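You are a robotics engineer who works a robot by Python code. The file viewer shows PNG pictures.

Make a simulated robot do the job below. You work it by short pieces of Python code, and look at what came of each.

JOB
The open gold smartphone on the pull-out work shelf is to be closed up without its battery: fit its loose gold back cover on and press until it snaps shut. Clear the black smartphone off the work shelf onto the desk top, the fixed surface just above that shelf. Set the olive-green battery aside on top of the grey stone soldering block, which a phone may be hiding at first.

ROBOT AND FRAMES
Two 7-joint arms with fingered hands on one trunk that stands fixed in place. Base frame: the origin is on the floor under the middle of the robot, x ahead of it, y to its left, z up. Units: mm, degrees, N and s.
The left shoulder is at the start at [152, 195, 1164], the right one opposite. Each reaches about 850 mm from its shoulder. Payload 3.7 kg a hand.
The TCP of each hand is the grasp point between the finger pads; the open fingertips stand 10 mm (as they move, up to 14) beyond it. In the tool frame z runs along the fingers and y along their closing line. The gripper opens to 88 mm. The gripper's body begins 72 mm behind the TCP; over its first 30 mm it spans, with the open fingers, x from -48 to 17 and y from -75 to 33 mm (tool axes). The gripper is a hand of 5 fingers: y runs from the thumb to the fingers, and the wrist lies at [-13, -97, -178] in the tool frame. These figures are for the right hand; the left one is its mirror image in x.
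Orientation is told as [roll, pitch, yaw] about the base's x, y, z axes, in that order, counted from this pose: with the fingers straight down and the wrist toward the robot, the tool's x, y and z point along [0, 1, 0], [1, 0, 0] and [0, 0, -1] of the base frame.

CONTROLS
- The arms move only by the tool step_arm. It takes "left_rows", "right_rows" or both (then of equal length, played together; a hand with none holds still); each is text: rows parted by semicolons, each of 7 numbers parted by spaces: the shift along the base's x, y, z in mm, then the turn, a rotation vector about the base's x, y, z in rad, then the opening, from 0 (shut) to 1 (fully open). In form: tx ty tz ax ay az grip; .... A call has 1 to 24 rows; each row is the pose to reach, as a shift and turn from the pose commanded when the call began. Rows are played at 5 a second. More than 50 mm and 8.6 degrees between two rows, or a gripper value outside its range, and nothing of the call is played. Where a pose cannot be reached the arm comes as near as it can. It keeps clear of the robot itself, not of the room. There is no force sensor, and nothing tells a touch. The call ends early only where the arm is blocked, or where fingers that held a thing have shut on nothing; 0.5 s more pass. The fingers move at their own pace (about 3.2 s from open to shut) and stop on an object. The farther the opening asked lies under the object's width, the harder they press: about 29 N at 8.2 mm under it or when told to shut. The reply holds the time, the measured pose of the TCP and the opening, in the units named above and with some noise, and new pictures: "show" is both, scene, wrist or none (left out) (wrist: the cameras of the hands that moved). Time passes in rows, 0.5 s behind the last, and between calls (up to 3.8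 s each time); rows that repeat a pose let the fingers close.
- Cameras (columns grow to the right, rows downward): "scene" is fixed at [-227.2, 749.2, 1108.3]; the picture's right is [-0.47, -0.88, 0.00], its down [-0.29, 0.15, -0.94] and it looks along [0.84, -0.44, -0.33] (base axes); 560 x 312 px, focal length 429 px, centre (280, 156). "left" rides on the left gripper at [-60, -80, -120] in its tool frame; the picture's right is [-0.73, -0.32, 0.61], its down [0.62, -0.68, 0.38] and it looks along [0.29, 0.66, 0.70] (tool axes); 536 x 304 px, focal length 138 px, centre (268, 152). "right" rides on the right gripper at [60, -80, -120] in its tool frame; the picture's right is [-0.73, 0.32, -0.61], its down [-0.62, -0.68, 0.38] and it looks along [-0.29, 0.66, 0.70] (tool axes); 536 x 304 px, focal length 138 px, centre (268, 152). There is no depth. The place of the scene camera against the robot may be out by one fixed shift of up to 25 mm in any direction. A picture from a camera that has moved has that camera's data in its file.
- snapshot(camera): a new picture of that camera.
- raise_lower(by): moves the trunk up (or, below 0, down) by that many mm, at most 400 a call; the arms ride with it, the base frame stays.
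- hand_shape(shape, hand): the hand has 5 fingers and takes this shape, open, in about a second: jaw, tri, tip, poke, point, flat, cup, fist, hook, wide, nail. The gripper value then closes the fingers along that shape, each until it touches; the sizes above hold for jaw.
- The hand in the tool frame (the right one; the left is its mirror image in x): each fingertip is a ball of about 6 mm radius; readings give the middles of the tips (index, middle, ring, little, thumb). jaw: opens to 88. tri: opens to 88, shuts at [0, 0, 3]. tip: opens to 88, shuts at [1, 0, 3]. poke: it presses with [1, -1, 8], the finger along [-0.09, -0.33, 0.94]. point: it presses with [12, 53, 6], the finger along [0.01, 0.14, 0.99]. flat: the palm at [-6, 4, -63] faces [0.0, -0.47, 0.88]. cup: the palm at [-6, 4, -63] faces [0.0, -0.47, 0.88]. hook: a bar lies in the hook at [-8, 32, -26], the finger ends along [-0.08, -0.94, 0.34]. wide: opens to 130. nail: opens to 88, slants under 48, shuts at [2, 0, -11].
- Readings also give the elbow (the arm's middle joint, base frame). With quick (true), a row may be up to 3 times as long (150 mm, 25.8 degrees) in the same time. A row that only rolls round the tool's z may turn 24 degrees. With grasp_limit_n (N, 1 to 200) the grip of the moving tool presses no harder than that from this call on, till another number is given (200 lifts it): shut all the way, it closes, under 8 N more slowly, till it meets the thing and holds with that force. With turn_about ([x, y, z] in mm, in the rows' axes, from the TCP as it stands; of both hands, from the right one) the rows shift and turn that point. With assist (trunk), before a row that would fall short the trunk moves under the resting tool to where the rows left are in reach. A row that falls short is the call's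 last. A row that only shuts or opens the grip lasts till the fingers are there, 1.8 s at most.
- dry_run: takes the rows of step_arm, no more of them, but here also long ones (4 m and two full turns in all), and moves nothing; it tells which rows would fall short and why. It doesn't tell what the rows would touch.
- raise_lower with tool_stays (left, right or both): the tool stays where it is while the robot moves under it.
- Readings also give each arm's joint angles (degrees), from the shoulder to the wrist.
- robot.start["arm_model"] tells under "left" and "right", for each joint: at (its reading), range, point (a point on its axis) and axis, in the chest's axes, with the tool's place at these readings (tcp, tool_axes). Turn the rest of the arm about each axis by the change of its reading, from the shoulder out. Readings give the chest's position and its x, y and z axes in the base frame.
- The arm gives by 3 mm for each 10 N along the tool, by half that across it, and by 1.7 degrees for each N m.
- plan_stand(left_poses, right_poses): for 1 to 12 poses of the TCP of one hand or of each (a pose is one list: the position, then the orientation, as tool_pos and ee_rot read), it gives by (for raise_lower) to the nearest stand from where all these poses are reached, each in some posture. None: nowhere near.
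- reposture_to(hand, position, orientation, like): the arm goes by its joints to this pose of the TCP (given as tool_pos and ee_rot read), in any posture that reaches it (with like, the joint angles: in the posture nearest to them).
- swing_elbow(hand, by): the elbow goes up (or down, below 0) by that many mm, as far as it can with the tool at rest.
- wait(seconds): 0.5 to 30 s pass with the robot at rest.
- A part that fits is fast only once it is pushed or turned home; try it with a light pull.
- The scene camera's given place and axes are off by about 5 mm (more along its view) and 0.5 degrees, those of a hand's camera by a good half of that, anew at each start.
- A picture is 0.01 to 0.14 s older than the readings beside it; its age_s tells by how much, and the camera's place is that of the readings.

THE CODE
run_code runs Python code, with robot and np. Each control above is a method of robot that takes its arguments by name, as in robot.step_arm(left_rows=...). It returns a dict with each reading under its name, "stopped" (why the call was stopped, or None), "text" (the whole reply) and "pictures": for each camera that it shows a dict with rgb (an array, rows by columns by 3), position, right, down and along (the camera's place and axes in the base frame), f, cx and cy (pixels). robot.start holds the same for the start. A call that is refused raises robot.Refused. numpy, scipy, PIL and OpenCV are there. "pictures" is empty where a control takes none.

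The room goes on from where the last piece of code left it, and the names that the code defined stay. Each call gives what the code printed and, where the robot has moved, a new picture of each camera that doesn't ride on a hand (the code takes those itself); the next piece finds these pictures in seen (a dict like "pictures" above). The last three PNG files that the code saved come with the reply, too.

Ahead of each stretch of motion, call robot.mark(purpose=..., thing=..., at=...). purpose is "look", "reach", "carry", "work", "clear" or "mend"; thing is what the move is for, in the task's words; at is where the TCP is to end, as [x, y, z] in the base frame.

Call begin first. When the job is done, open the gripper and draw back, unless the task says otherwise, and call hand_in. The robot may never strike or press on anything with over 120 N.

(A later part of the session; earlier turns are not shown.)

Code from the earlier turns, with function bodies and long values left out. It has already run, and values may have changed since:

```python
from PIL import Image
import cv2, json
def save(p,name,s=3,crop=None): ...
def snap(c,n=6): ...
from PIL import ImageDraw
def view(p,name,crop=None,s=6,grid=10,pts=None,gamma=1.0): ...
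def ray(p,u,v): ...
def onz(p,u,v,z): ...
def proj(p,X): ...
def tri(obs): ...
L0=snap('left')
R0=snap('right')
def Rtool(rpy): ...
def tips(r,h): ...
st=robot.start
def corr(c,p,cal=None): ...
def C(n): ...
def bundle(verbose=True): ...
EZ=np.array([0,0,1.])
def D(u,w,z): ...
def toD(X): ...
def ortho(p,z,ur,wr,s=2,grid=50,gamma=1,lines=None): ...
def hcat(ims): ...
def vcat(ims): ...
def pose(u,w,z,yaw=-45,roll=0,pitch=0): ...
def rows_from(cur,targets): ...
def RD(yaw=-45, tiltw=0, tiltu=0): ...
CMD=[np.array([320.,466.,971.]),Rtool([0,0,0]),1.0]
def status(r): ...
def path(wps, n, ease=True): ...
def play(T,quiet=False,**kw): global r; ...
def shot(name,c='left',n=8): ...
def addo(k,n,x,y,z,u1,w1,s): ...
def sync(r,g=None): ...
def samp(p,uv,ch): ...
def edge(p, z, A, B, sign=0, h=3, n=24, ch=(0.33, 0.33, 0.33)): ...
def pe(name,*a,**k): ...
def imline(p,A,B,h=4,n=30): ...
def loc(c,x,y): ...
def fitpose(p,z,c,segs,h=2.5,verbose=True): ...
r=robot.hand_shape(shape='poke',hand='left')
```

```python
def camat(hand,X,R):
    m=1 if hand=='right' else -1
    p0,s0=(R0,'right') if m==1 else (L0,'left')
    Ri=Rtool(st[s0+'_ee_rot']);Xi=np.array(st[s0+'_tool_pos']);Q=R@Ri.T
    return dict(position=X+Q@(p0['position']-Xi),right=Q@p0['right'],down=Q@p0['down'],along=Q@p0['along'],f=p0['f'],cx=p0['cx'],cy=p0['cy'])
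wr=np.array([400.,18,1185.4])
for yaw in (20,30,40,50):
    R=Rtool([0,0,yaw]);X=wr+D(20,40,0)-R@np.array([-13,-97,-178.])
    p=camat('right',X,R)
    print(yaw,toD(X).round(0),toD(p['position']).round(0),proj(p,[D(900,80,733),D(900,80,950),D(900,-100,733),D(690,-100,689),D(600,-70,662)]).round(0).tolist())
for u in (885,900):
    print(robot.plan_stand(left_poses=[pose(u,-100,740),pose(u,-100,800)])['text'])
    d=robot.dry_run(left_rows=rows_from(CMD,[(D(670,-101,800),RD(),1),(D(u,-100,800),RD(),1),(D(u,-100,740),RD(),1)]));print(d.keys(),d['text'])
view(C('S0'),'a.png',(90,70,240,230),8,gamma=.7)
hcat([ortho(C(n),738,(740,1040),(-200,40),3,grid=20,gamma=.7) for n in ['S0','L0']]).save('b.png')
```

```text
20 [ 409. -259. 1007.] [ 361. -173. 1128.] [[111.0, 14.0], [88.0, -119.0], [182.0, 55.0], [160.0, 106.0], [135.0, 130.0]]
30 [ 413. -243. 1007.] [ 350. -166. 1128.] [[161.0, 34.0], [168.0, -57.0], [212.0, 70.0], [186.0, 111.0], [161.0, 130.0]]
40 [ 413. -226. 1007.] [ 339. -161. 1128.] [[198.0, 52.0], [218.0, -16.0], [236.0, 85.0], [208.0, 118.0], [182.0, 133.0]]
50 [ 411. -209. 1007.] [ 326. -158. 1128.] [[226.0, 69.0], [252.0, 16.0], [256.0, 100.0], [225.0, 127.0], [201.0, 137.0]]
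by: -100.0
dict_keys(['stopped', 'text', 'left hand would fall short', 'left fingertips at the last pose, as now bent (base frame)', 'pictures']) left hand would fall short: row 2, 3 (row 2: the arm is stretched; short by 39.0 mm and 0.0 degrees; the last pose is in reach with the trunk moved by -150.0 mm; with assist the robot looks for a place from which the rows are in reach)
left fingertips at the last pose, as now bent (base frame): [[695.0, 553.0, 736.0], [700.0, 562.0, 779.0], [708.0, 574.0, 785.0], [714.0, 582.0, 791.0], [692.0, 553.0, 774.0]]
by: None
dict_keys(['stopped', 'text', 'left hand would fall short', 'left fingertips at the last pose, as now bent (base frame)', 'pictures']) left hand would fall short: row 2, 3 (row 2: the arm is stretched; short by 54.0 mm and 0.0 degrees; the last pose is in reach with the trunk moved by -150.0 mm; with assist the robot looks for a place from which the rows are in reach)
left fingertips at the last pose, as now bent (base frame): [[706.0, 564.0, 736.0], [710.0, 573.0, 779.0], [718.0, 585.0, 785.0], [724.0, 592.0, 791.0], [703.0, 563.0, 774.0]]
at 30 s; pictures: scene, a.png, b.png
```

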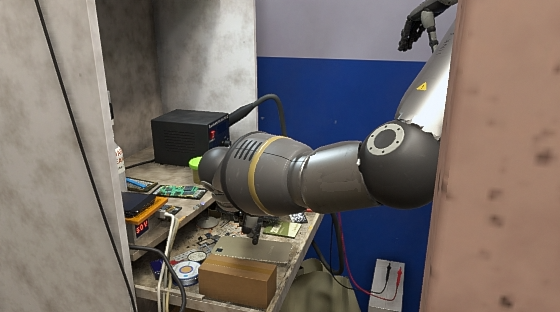

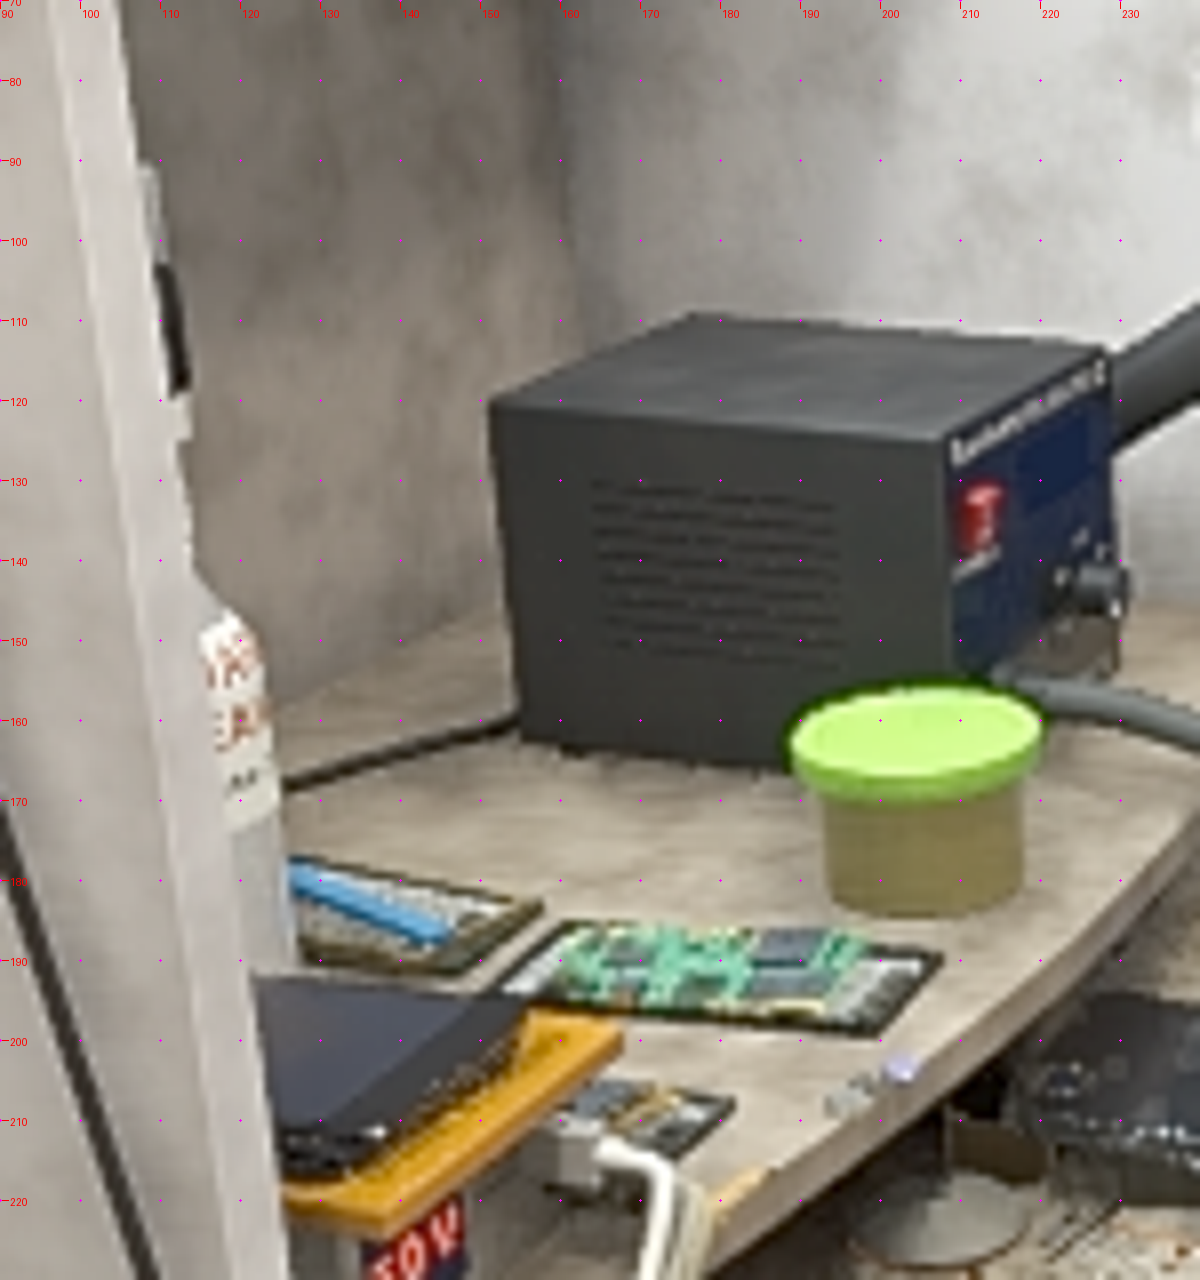

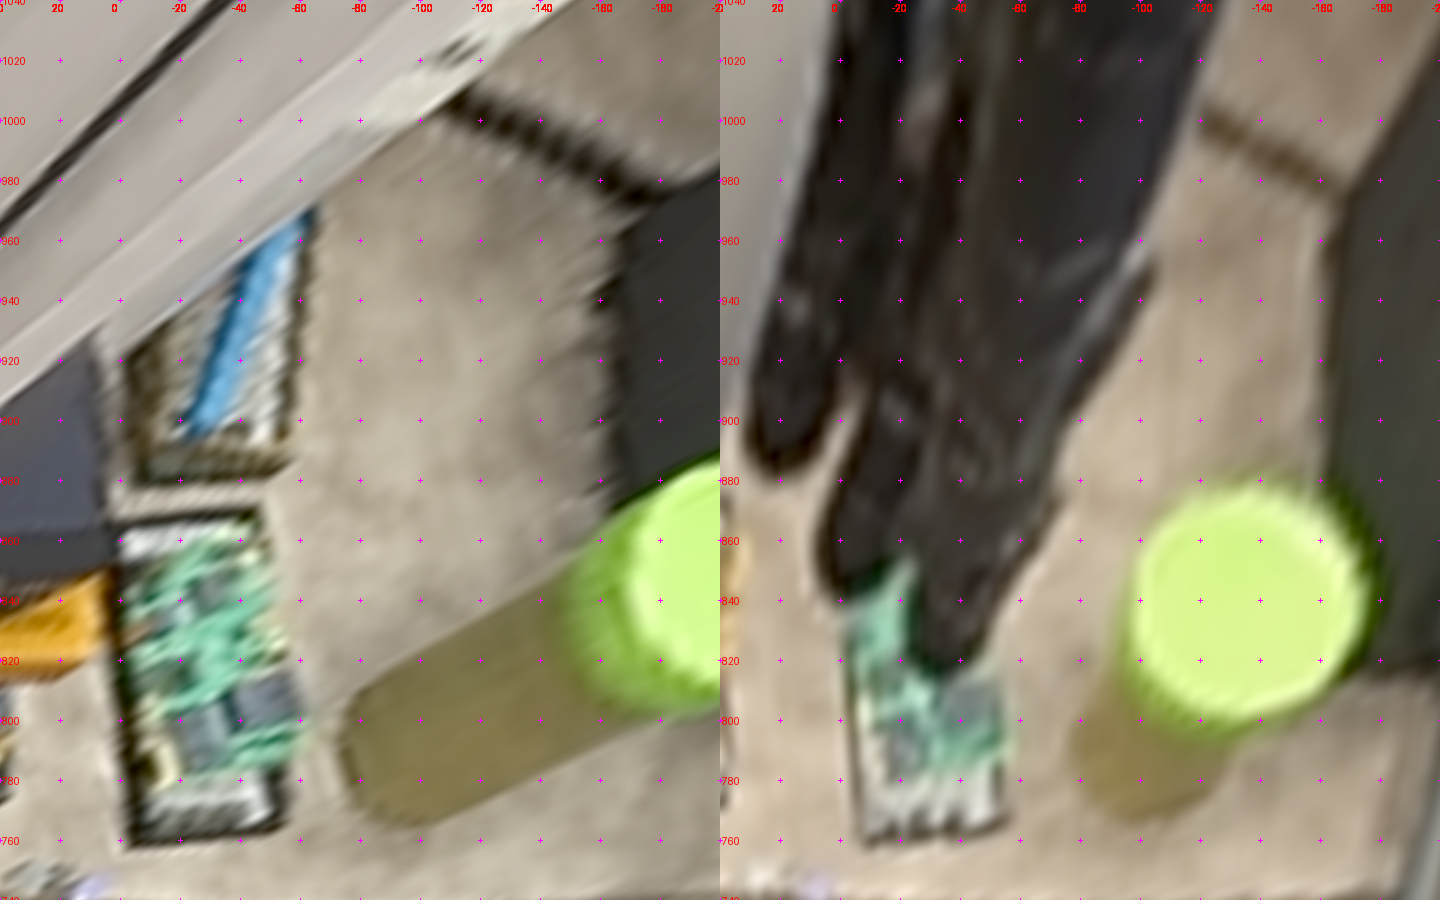

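```python
RC=[np.array([497.,31.,1007.4]),Rtool([0,0,0]),1.0]
R=Rtool([0,0,35]);X=wr+D(20,40,0)-R@np.array([-13,-97,-178.])
TL=path([(D(633.3,22,695),RD(),1),(D(640,10,745),RD(),1)],7)
keep=list(CMD);CMD[:]=RC;TR=path([(X,R,1)],7);CMD[:]=keep
d=robot.dry_run(left_rows=rows_from(CMD,TL),right_rows=rows_from(RC,TR));print(d['text'])
assert 'every row' in d['text']
robot.mark(purpose='clear',thing='gold back cover',at=D(640,10,745).round(0).tolist())
play(TL,right_rows=rows_from(RC,TR));RC=[X,R,1.0]
print(r['right_joint angles'],r['right_tool_pos'])
shot('R18','right');shot('L18');shot('S18','scene');r18=r
view(C('R18'),'a.png',(100,0,280,180),7,grid=20)
view(C('L18'),'b.png',(150,60,370,280),5,grid=20)
ortho(C('R18'),736,(720,1080),(-260,220),3,grid=20,gamma=.7).save('c.png')
```

```text
every row is in reach
left fingertips at the last pose, as now bent (base frame): [[444.0, 458.0, 741.0], [449.0, 467.0, 784.0], [457.0, 479.0, 790.0], [463.0, 486.0, 796.0], [441.0, 457.0, 779.0]]
right fingertips at the last pose, as now bent (base frame): [[495.0, 157.0, 1006.0], [504.0, 146.0, 1005.0], [512.0, 135.0, 1008.0], [518.0, 123.0, 1024.0], [417.0, 96.0, 1007.0]]
t 31.3 stopped None tcpD [640.7   7.  746.5] cmdD [640.  10. 745.] rot [-0.1, -0.3, -45.1] w 0.0
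 tips tool [[-2.2, 0.7, 2.4], [6.8, -2.2, -39.8], [20.7, -6.1, -46.0], [30.9, -6.8, -51.9], [-5.6, -2.1, -34.9]]
 tips D [[638.5, 6.3, 744.1], [647.6, 9.4, 786.3], [661.5, 13.3, 792.4], [671.7, 14.0, 798.3], [635.2, 9.3, 781.4]]
 q [-4.0, 49.3, 22.3, 94.4, 85.9, -67.0, -64.0] elbow [93.3, 454.9, 962.6] R elbowD [ 177. -506. 1182.] chest [133.6, 0.4, 1170.8]
[113.0, 11.6, -88.2, 125.8, -122.9, 83.6, -99.1] [456.5, 127.2, 1008.3]
at 31 s; pictures: scene, a.png, b.png, c.png
```

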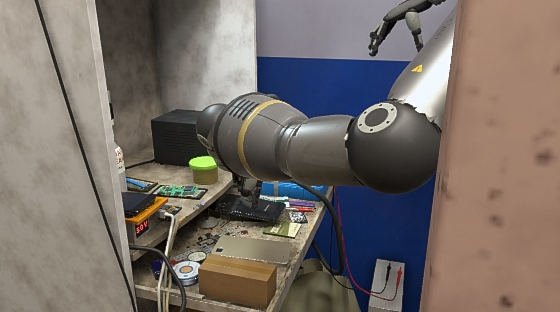

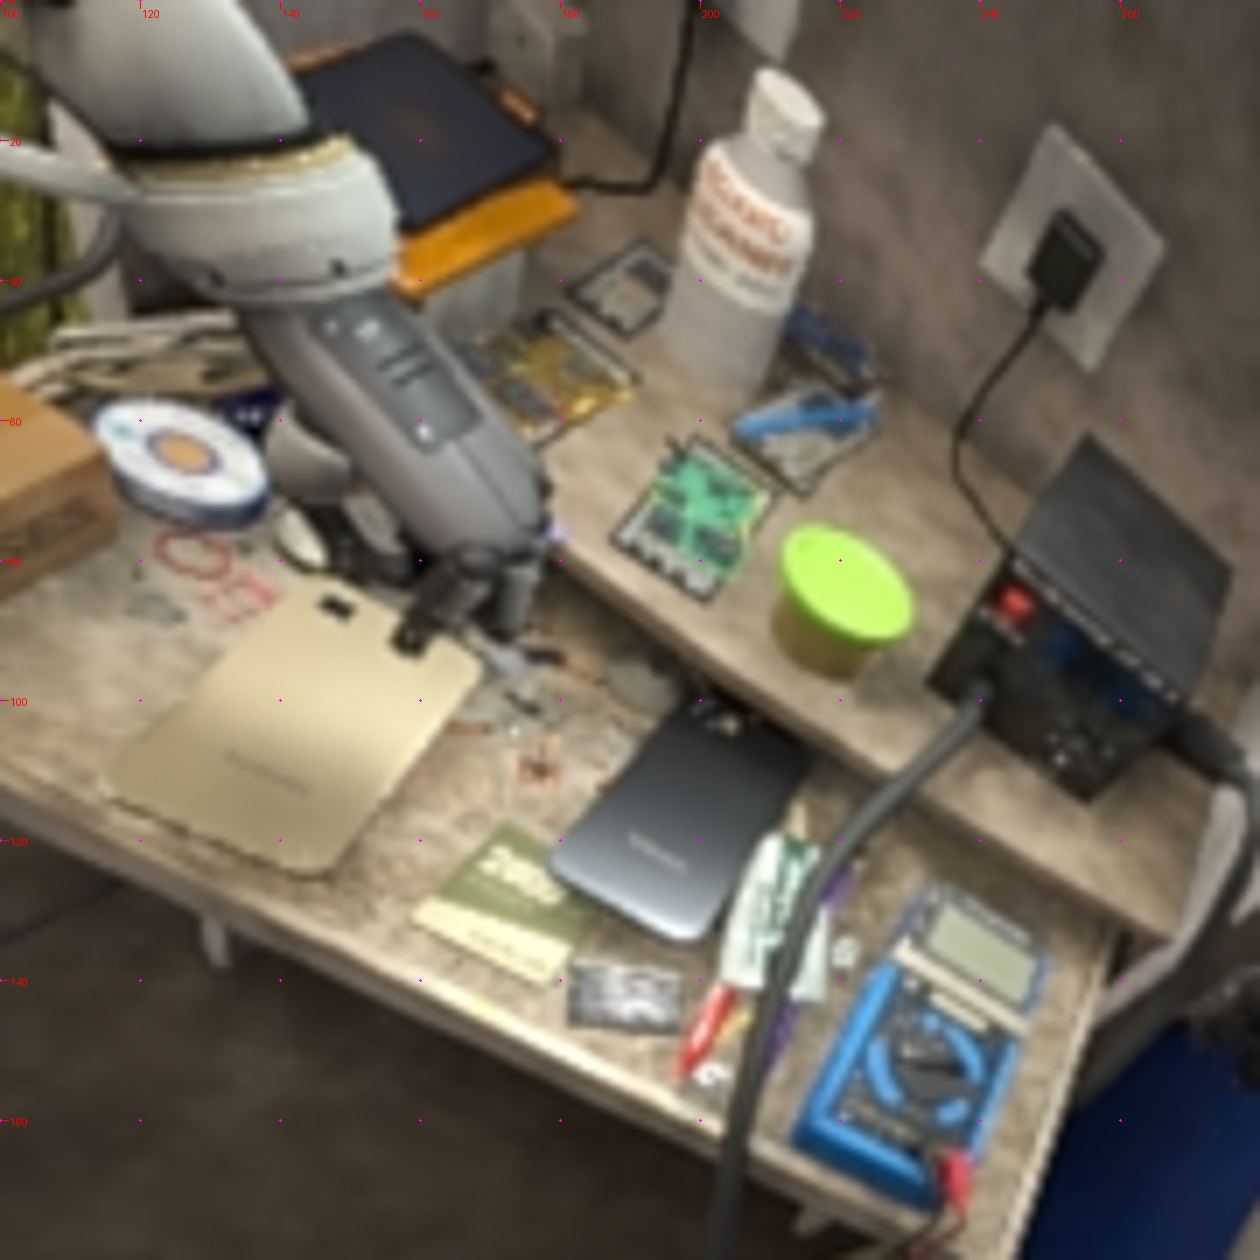

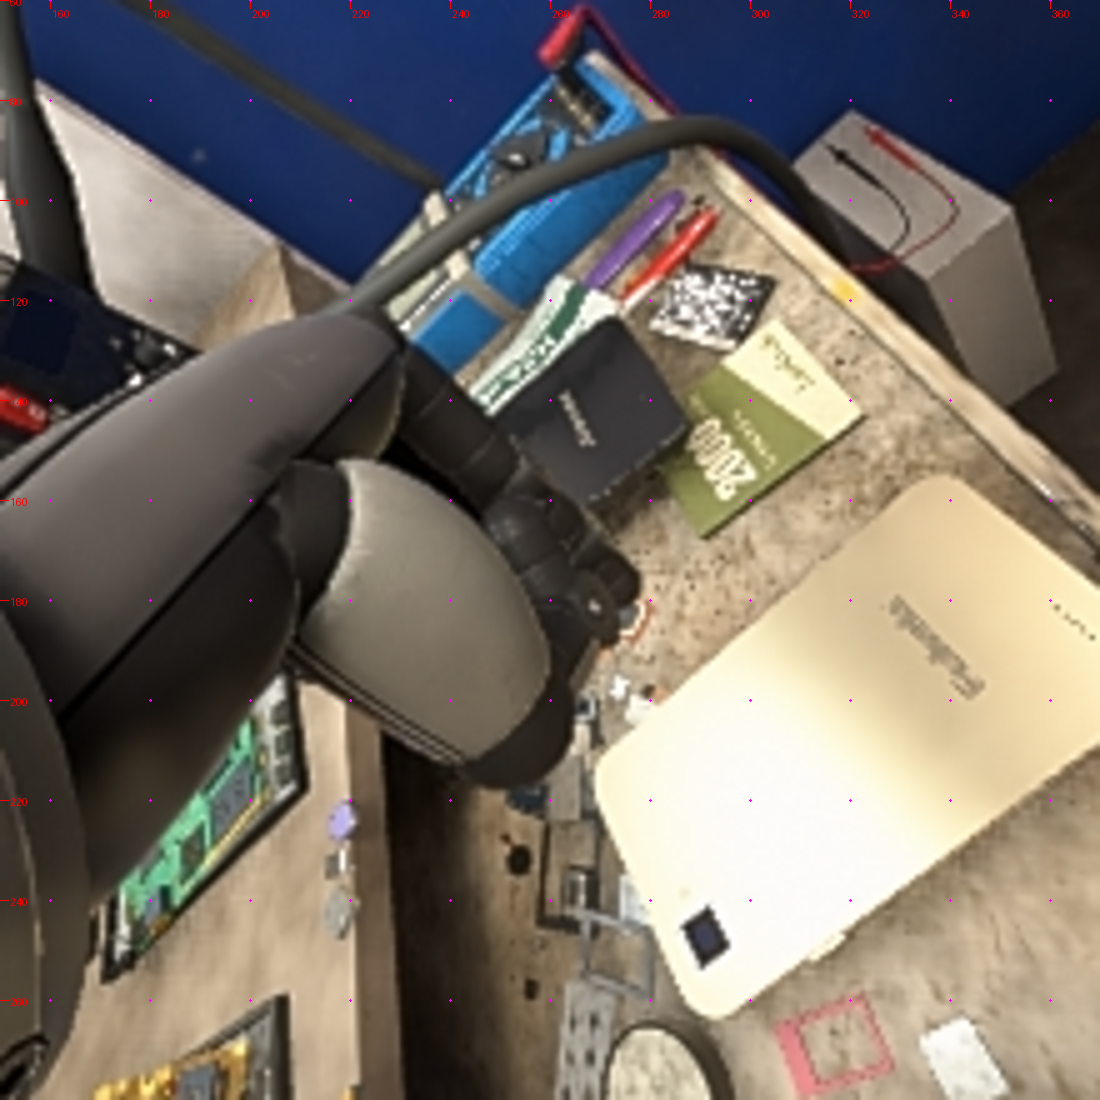

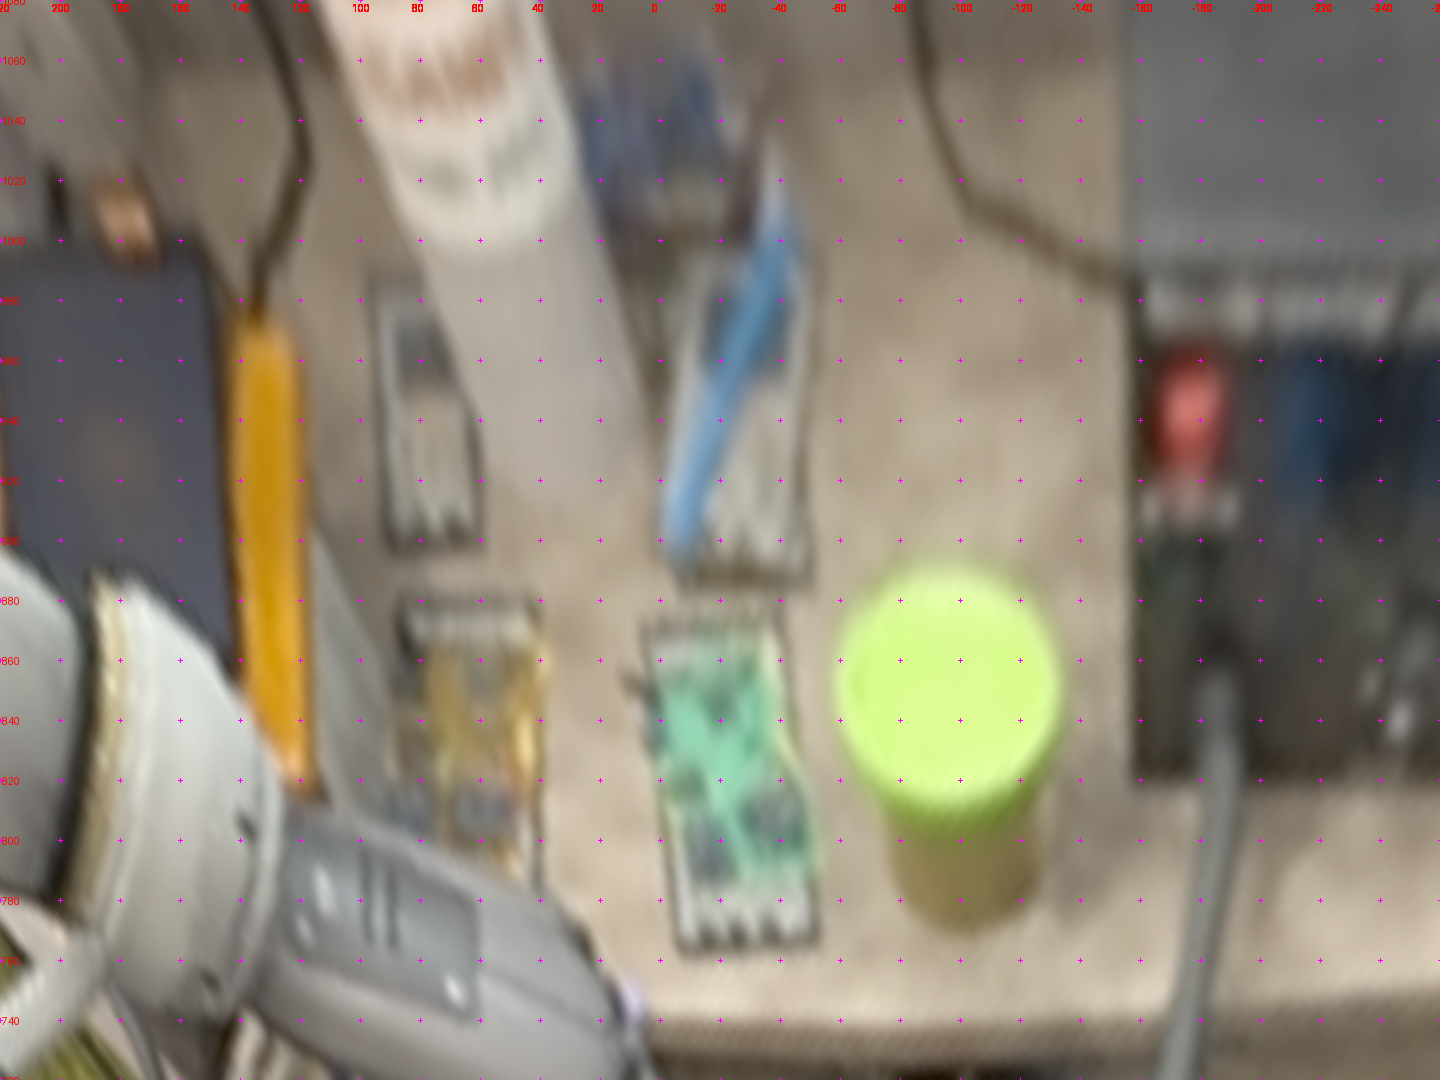

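```python
def circ(c,ax,rad,n=36):
    ax=np.array(ax,float);ax/=np.linalg.norm(ax);a=np.cross(ax,[.3,.5,.8]);a/=np.linalg.norm(a);b=np.cross(ax,a);t=np.linspace(0,2*np.pi,n)
    return c+rad*(np.cos(t)[:,None]*a+np.sin(t)[:,None]*b)
def toolpt(r,p): return np.array(r['left_tool_pos'])+Rtool(r['left_ee_rot'])@np.array(p,float)
Wc=toolpt(r18,[13,-97,-178]);ax7=Rtool(r18['left_ee_rot'])@np.array([0,.602,.799])
Bc=(933,27)
bot=np.vstack([circ(D(*Bc,z),EZ,rad,20) for z,rad in [(735,27),(838,27),(880,14)]])
for n,f,crop,s in [('S18','a.png',(90,70,330,220),6),('R18','b.png',(70,0,250,110),8)]:
    p=C(n)
    pts=np.vstack([circ(Wc,Wc-p['position'],40),circ(Wc+55*ax7,ax7,36),circ(Wc+85*ax7,ax7,36),[Wc],bot])
    view(p,f,crop,s,grid=20,pts=proj(p,pts),gamma=.7)
```

```text
at 31 s; pictures: a.png, b.png
```

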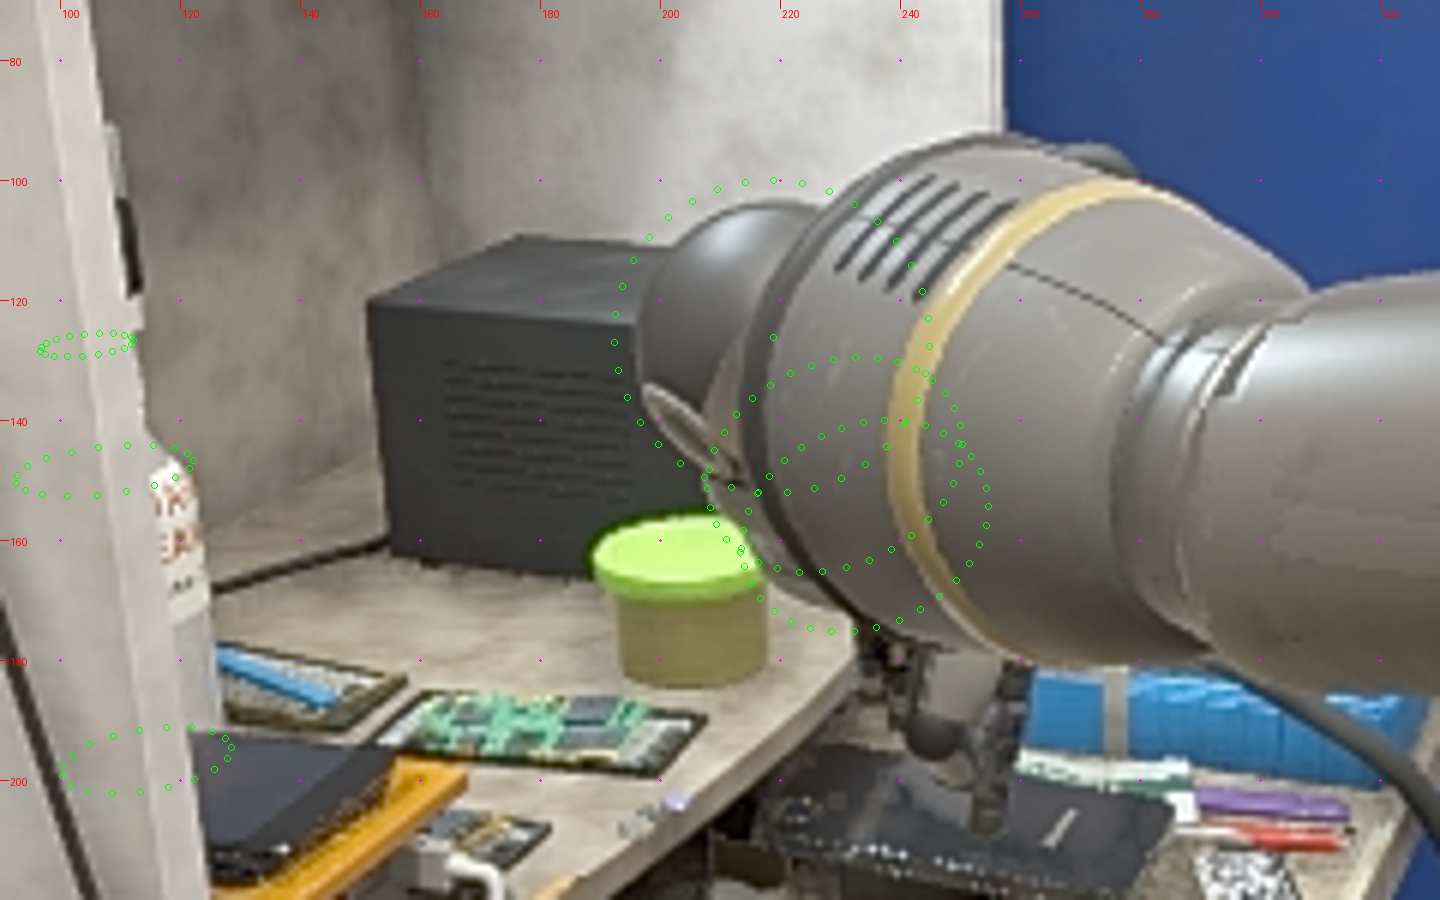

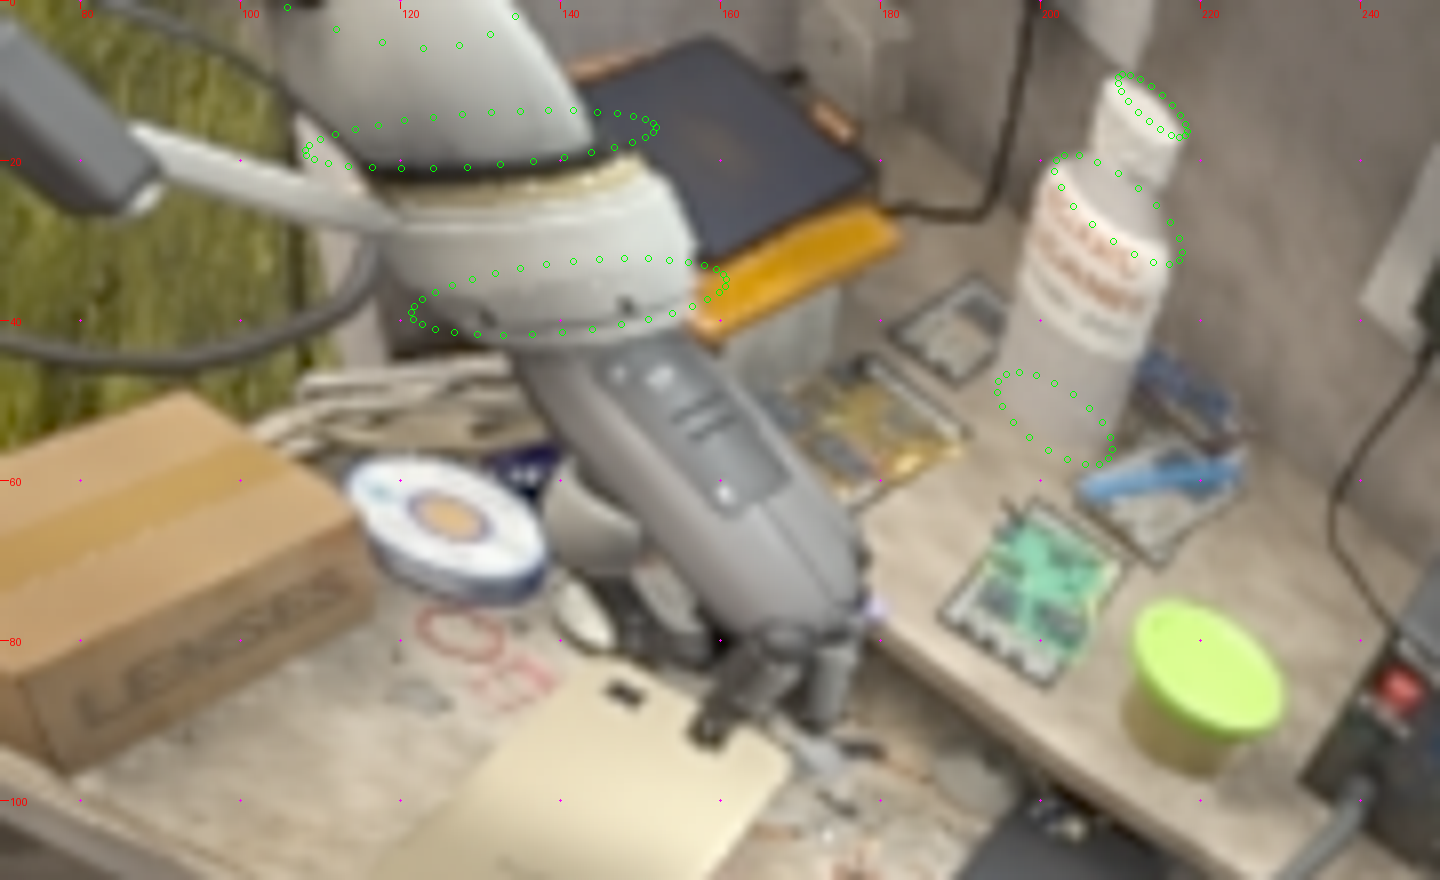

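```python
print('pink corner',onz(C('L1'),513,275.5,0))
# side outline of the right hand in its tool y-z plane
p=C('S18');Xr=np.array(r18['right_tool_pos']);Rr=Rtool(r18['right_ee_rot'])
ys=np.arange(90,-90,-.2);zs=np.arange(-120,20,.2);Y,Z=np.meshgrid(ys,zs)
uv=proj(p,Xr+np.stack([np.full_like(Y,-9),Y,Z],-1)@Rr.T).astype(np.float32)-.5
im=Image.fromarray((255*(cv2.remap(p['rgb'],uv[...,0],uv[...,1],cv2.INTER_CUBIC)/255)**.6).astype(np.uint8));d=ImageDraw.Draw(im)
for y in range(-80,90,10):
    d.text(((90-y)*5-6,0),str(y),fill=(255,0,0))
    for z in range(-110,20,10): d.ellipse([(90-y)*5-1,(z+120)*5-1,(90-y)*5+1,(z+120)*5+1],fill=(255,0,255));d.text((0,(z+120)*5-5),str(z),fill=(255,0,0))
im.save('a.png')
hcat([ortho(C(n),688.5,(580,790),(-190,-30),3.2,grid=10,gamma=.6) for n in ['L11','L18','R18']]).save('b.png')
hcat([ortho(C(n),745,(600,780),(-210,-130),4,grid=10,gamma=.6) for n in ['S0','L0','R0','R18']]).save('c.png')
print('block corner',toD(onz(C('S0'),230,220.8,660.5)),toD(onz(C('S0'),266,222,660.5)),toD(onz(C('S0'),221.5,219.5,660.5)))
```

```text
pink corner [-71.235 563.432   0.   ]
block corner [726.541 -74.332 660.5  ] [650.195 -91.681 660.5  ] [746.698 -74.519 660.5  ]
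at 31 s; pictures: a.png, b.png, c.png
```

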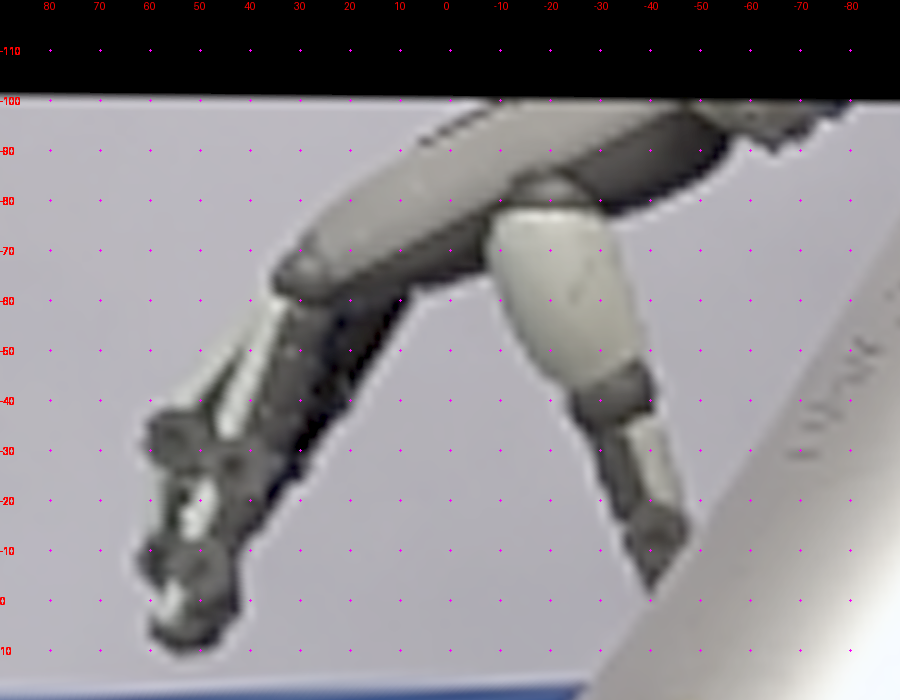

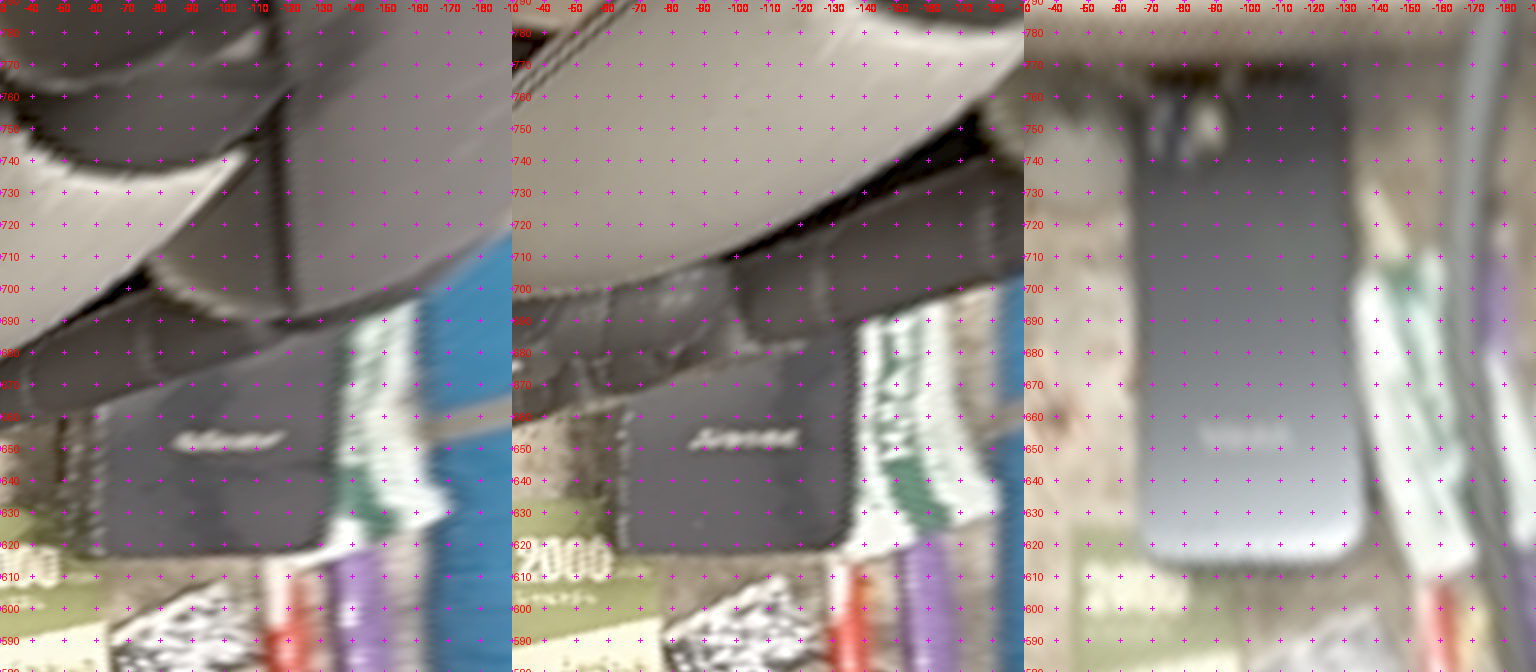

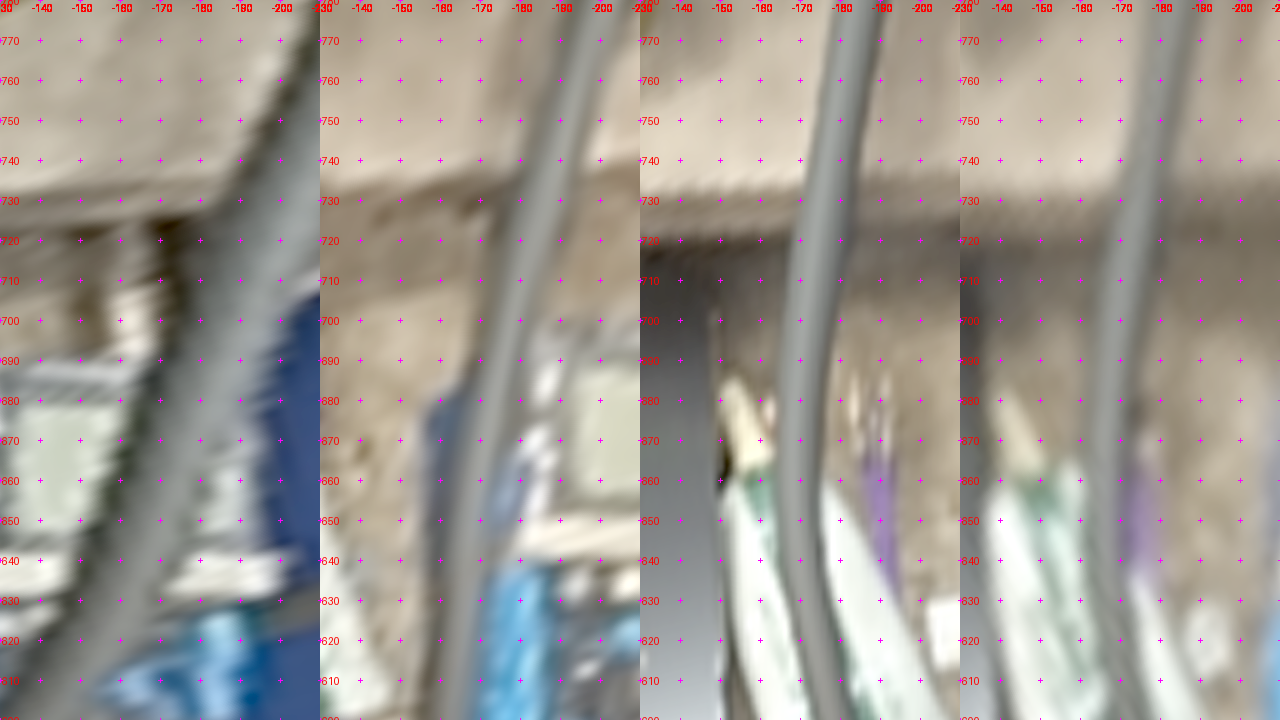

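```python
robot.mark(purpose='reach',thing='black smartphone',at=D(681,-101,688).round(0).tolist())
r=robot.hand_shape(shape='jaw',hand='left');CMD[2]=1.0
r=robot.raise_lower(by=-140,tool_stays='left');print(r['text']);status(r)
for u in (897,905):
    print(robot.dry_run(left_rows=rows_from(CMD,[(D(681,-101,740),RD(-45,-4),1),(D(681,-101,688),RD(-45,-4),1),(D(650,-95,800),RD(-45,-4),1),(D(u,-98,800),RD(-45,-4),1),(D(u,-98,742),RD(-45,-4),1)]))['text'])
```

```text
time_s: 34.6
left_tool_pos: [446.8, 458.8, 745.7]
left_ee_rot: [0.0, -0.4, -45.1]
left_width: 87.7
left_shape: jaw
left_fingertips: [[-5.1, 49.5, 2.0], [9.5, 50.1, 2.2], [23.0, 51.3, 0.1], [36.1, 47.9, -17.2], [-0.3, -50.2, 1.3]]
left_joint angles: [-11.3, 48.3, 50.0, 113.7, 94.8, -72.9, -58.4]
left_elbow: [88.3, 460.6, 914.1]
left hand out of reach, approached as far as the arm can: row 1
right_tool_pos: [457.0, 124.9, 915.0]
right_ee_rot: [0.1, -0.2, 35.1]
right_width: 87.9
right_shape: jaw
right_fingertips: [[5.1, 49.8, 2.0], [-8.8, 50.5, 2.6], [-23.4, 50.2, 0.3], [-35.8, 47.9, -16.1], [0.3, -50.0, 1.4]]
right_joint angles: [125.6, 4.2, -82.5, 135.5, -124.0, 99.1, -89.1]
right_elbow: [563.9, -189.4, 1053.5]
trunk travel left (down, up): [-91.0, 324.0]
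chest position: [215.7, -0.1, 1075.2]
chest axes: [[0.7876, 0.0, -0.6162], [0.0, 1.0, 0.0], [0.6162, 0.0, 0.7876]]
t 34.6 stopped None tcpD [640.4   8.5 745.7] cmdD [640.  10. 745.] rot [0.0, -0.4, -45.1] w 87.7
 tips tool [[-5.1, 49.5, 2.0], [9.5, 50.1, 2.2], [23.0, 51.3, 0.1], [36.1, 47.9, -17.2], [-0.3, -50.2, 1.3]]
 tips D [[635.2, -41.0, 744.0], [649.8, -41.6, 743.8], [663.3, -42.9, 746.0], [676.4, -39.4, 763.2], [640.1, 58.7, 744.0]]
 q [-11.3, 48.3, 50.0, 113.7, 94.8, -72.9, -58.4] elbow [88.3, 460.6, 914.1] R elbowD [ 265. -533. 1054.] chest [215.7, -0.1, 1075.2]
every row is in reach
left fingertips at the last pose, as now bent (base frame): [[737.0, 525.0, 740.0], [747.0, 535.0, 740.0], [757.0, 544.0, 744.0], [764.0, 554.0, 762.0], [670.0, 599.0, 741.0]]
every row is in reach
left fingertips at the last pose, as now bent (base frame): [[743.0, 530.0, 740.0], [753.0, 540.0, 740.0], [763.0, 549.0, 744.0], [769.0, 560.0, 762.0], [675.0, 604.0, 741.0]]
at 35 s; pictures: scene
```

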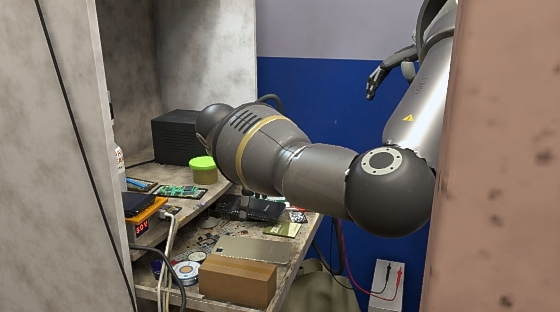

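```python
RG=RD(-44.5,-4)
play(path([(D(668,-75,738),RD(-44.7,-3),.96),(D(680.5,-98,708),RG,.95)],7))
shot('L19');shot('S19','scene');shot('R19','right');r19=r
hcat([ortho(C(n),690,(580,790),(-190,-30),4.5,grid=10,gamma=.6) for n in ['L19','R19']]).save('b.png')
view(C('S19'),'c.png',(190,160,320,250),10,pts=proj(C('S19'),tips(r,'left')),gamma=.6)
view(C('R19'),'a.png',(110,0,290,160),7,grid=20,pts=proj(C('R19'),tips(r,'left')))
```

```text
t 36.6 stopped None tcpD [ 682.6 -102.1  708.3] cmdD [680.5 -98.  708. ] rot [3.7, -0.2, -44.5] w 83.3
 tips tool [[-4.8, 46.7, 3.3], [8.6, 47.9, 2.5], [22.8, 48.6, 0.1], [35.6, 47.2, -15.4], [-0.4, -49.0, 2.2]]
 tips D [[678.5, -148.9, 704.9], [691.8, -149.9, 706.5], [705.8, -150.5, 709.8], [717.6, -148.9, 726.1], [682.0, -53.1, 705.9]]
 q [7.5, 61.3, 20.6, 109.1, 85.5, -55.8, -46.3] elbow [179.8, 492.4, 918.6] R elbowD [ 266. -537. 1051.] chest [215.9, -0.1, 1075.0]
at 37 s; pictures: scene, b.png, c.png, a.png
```

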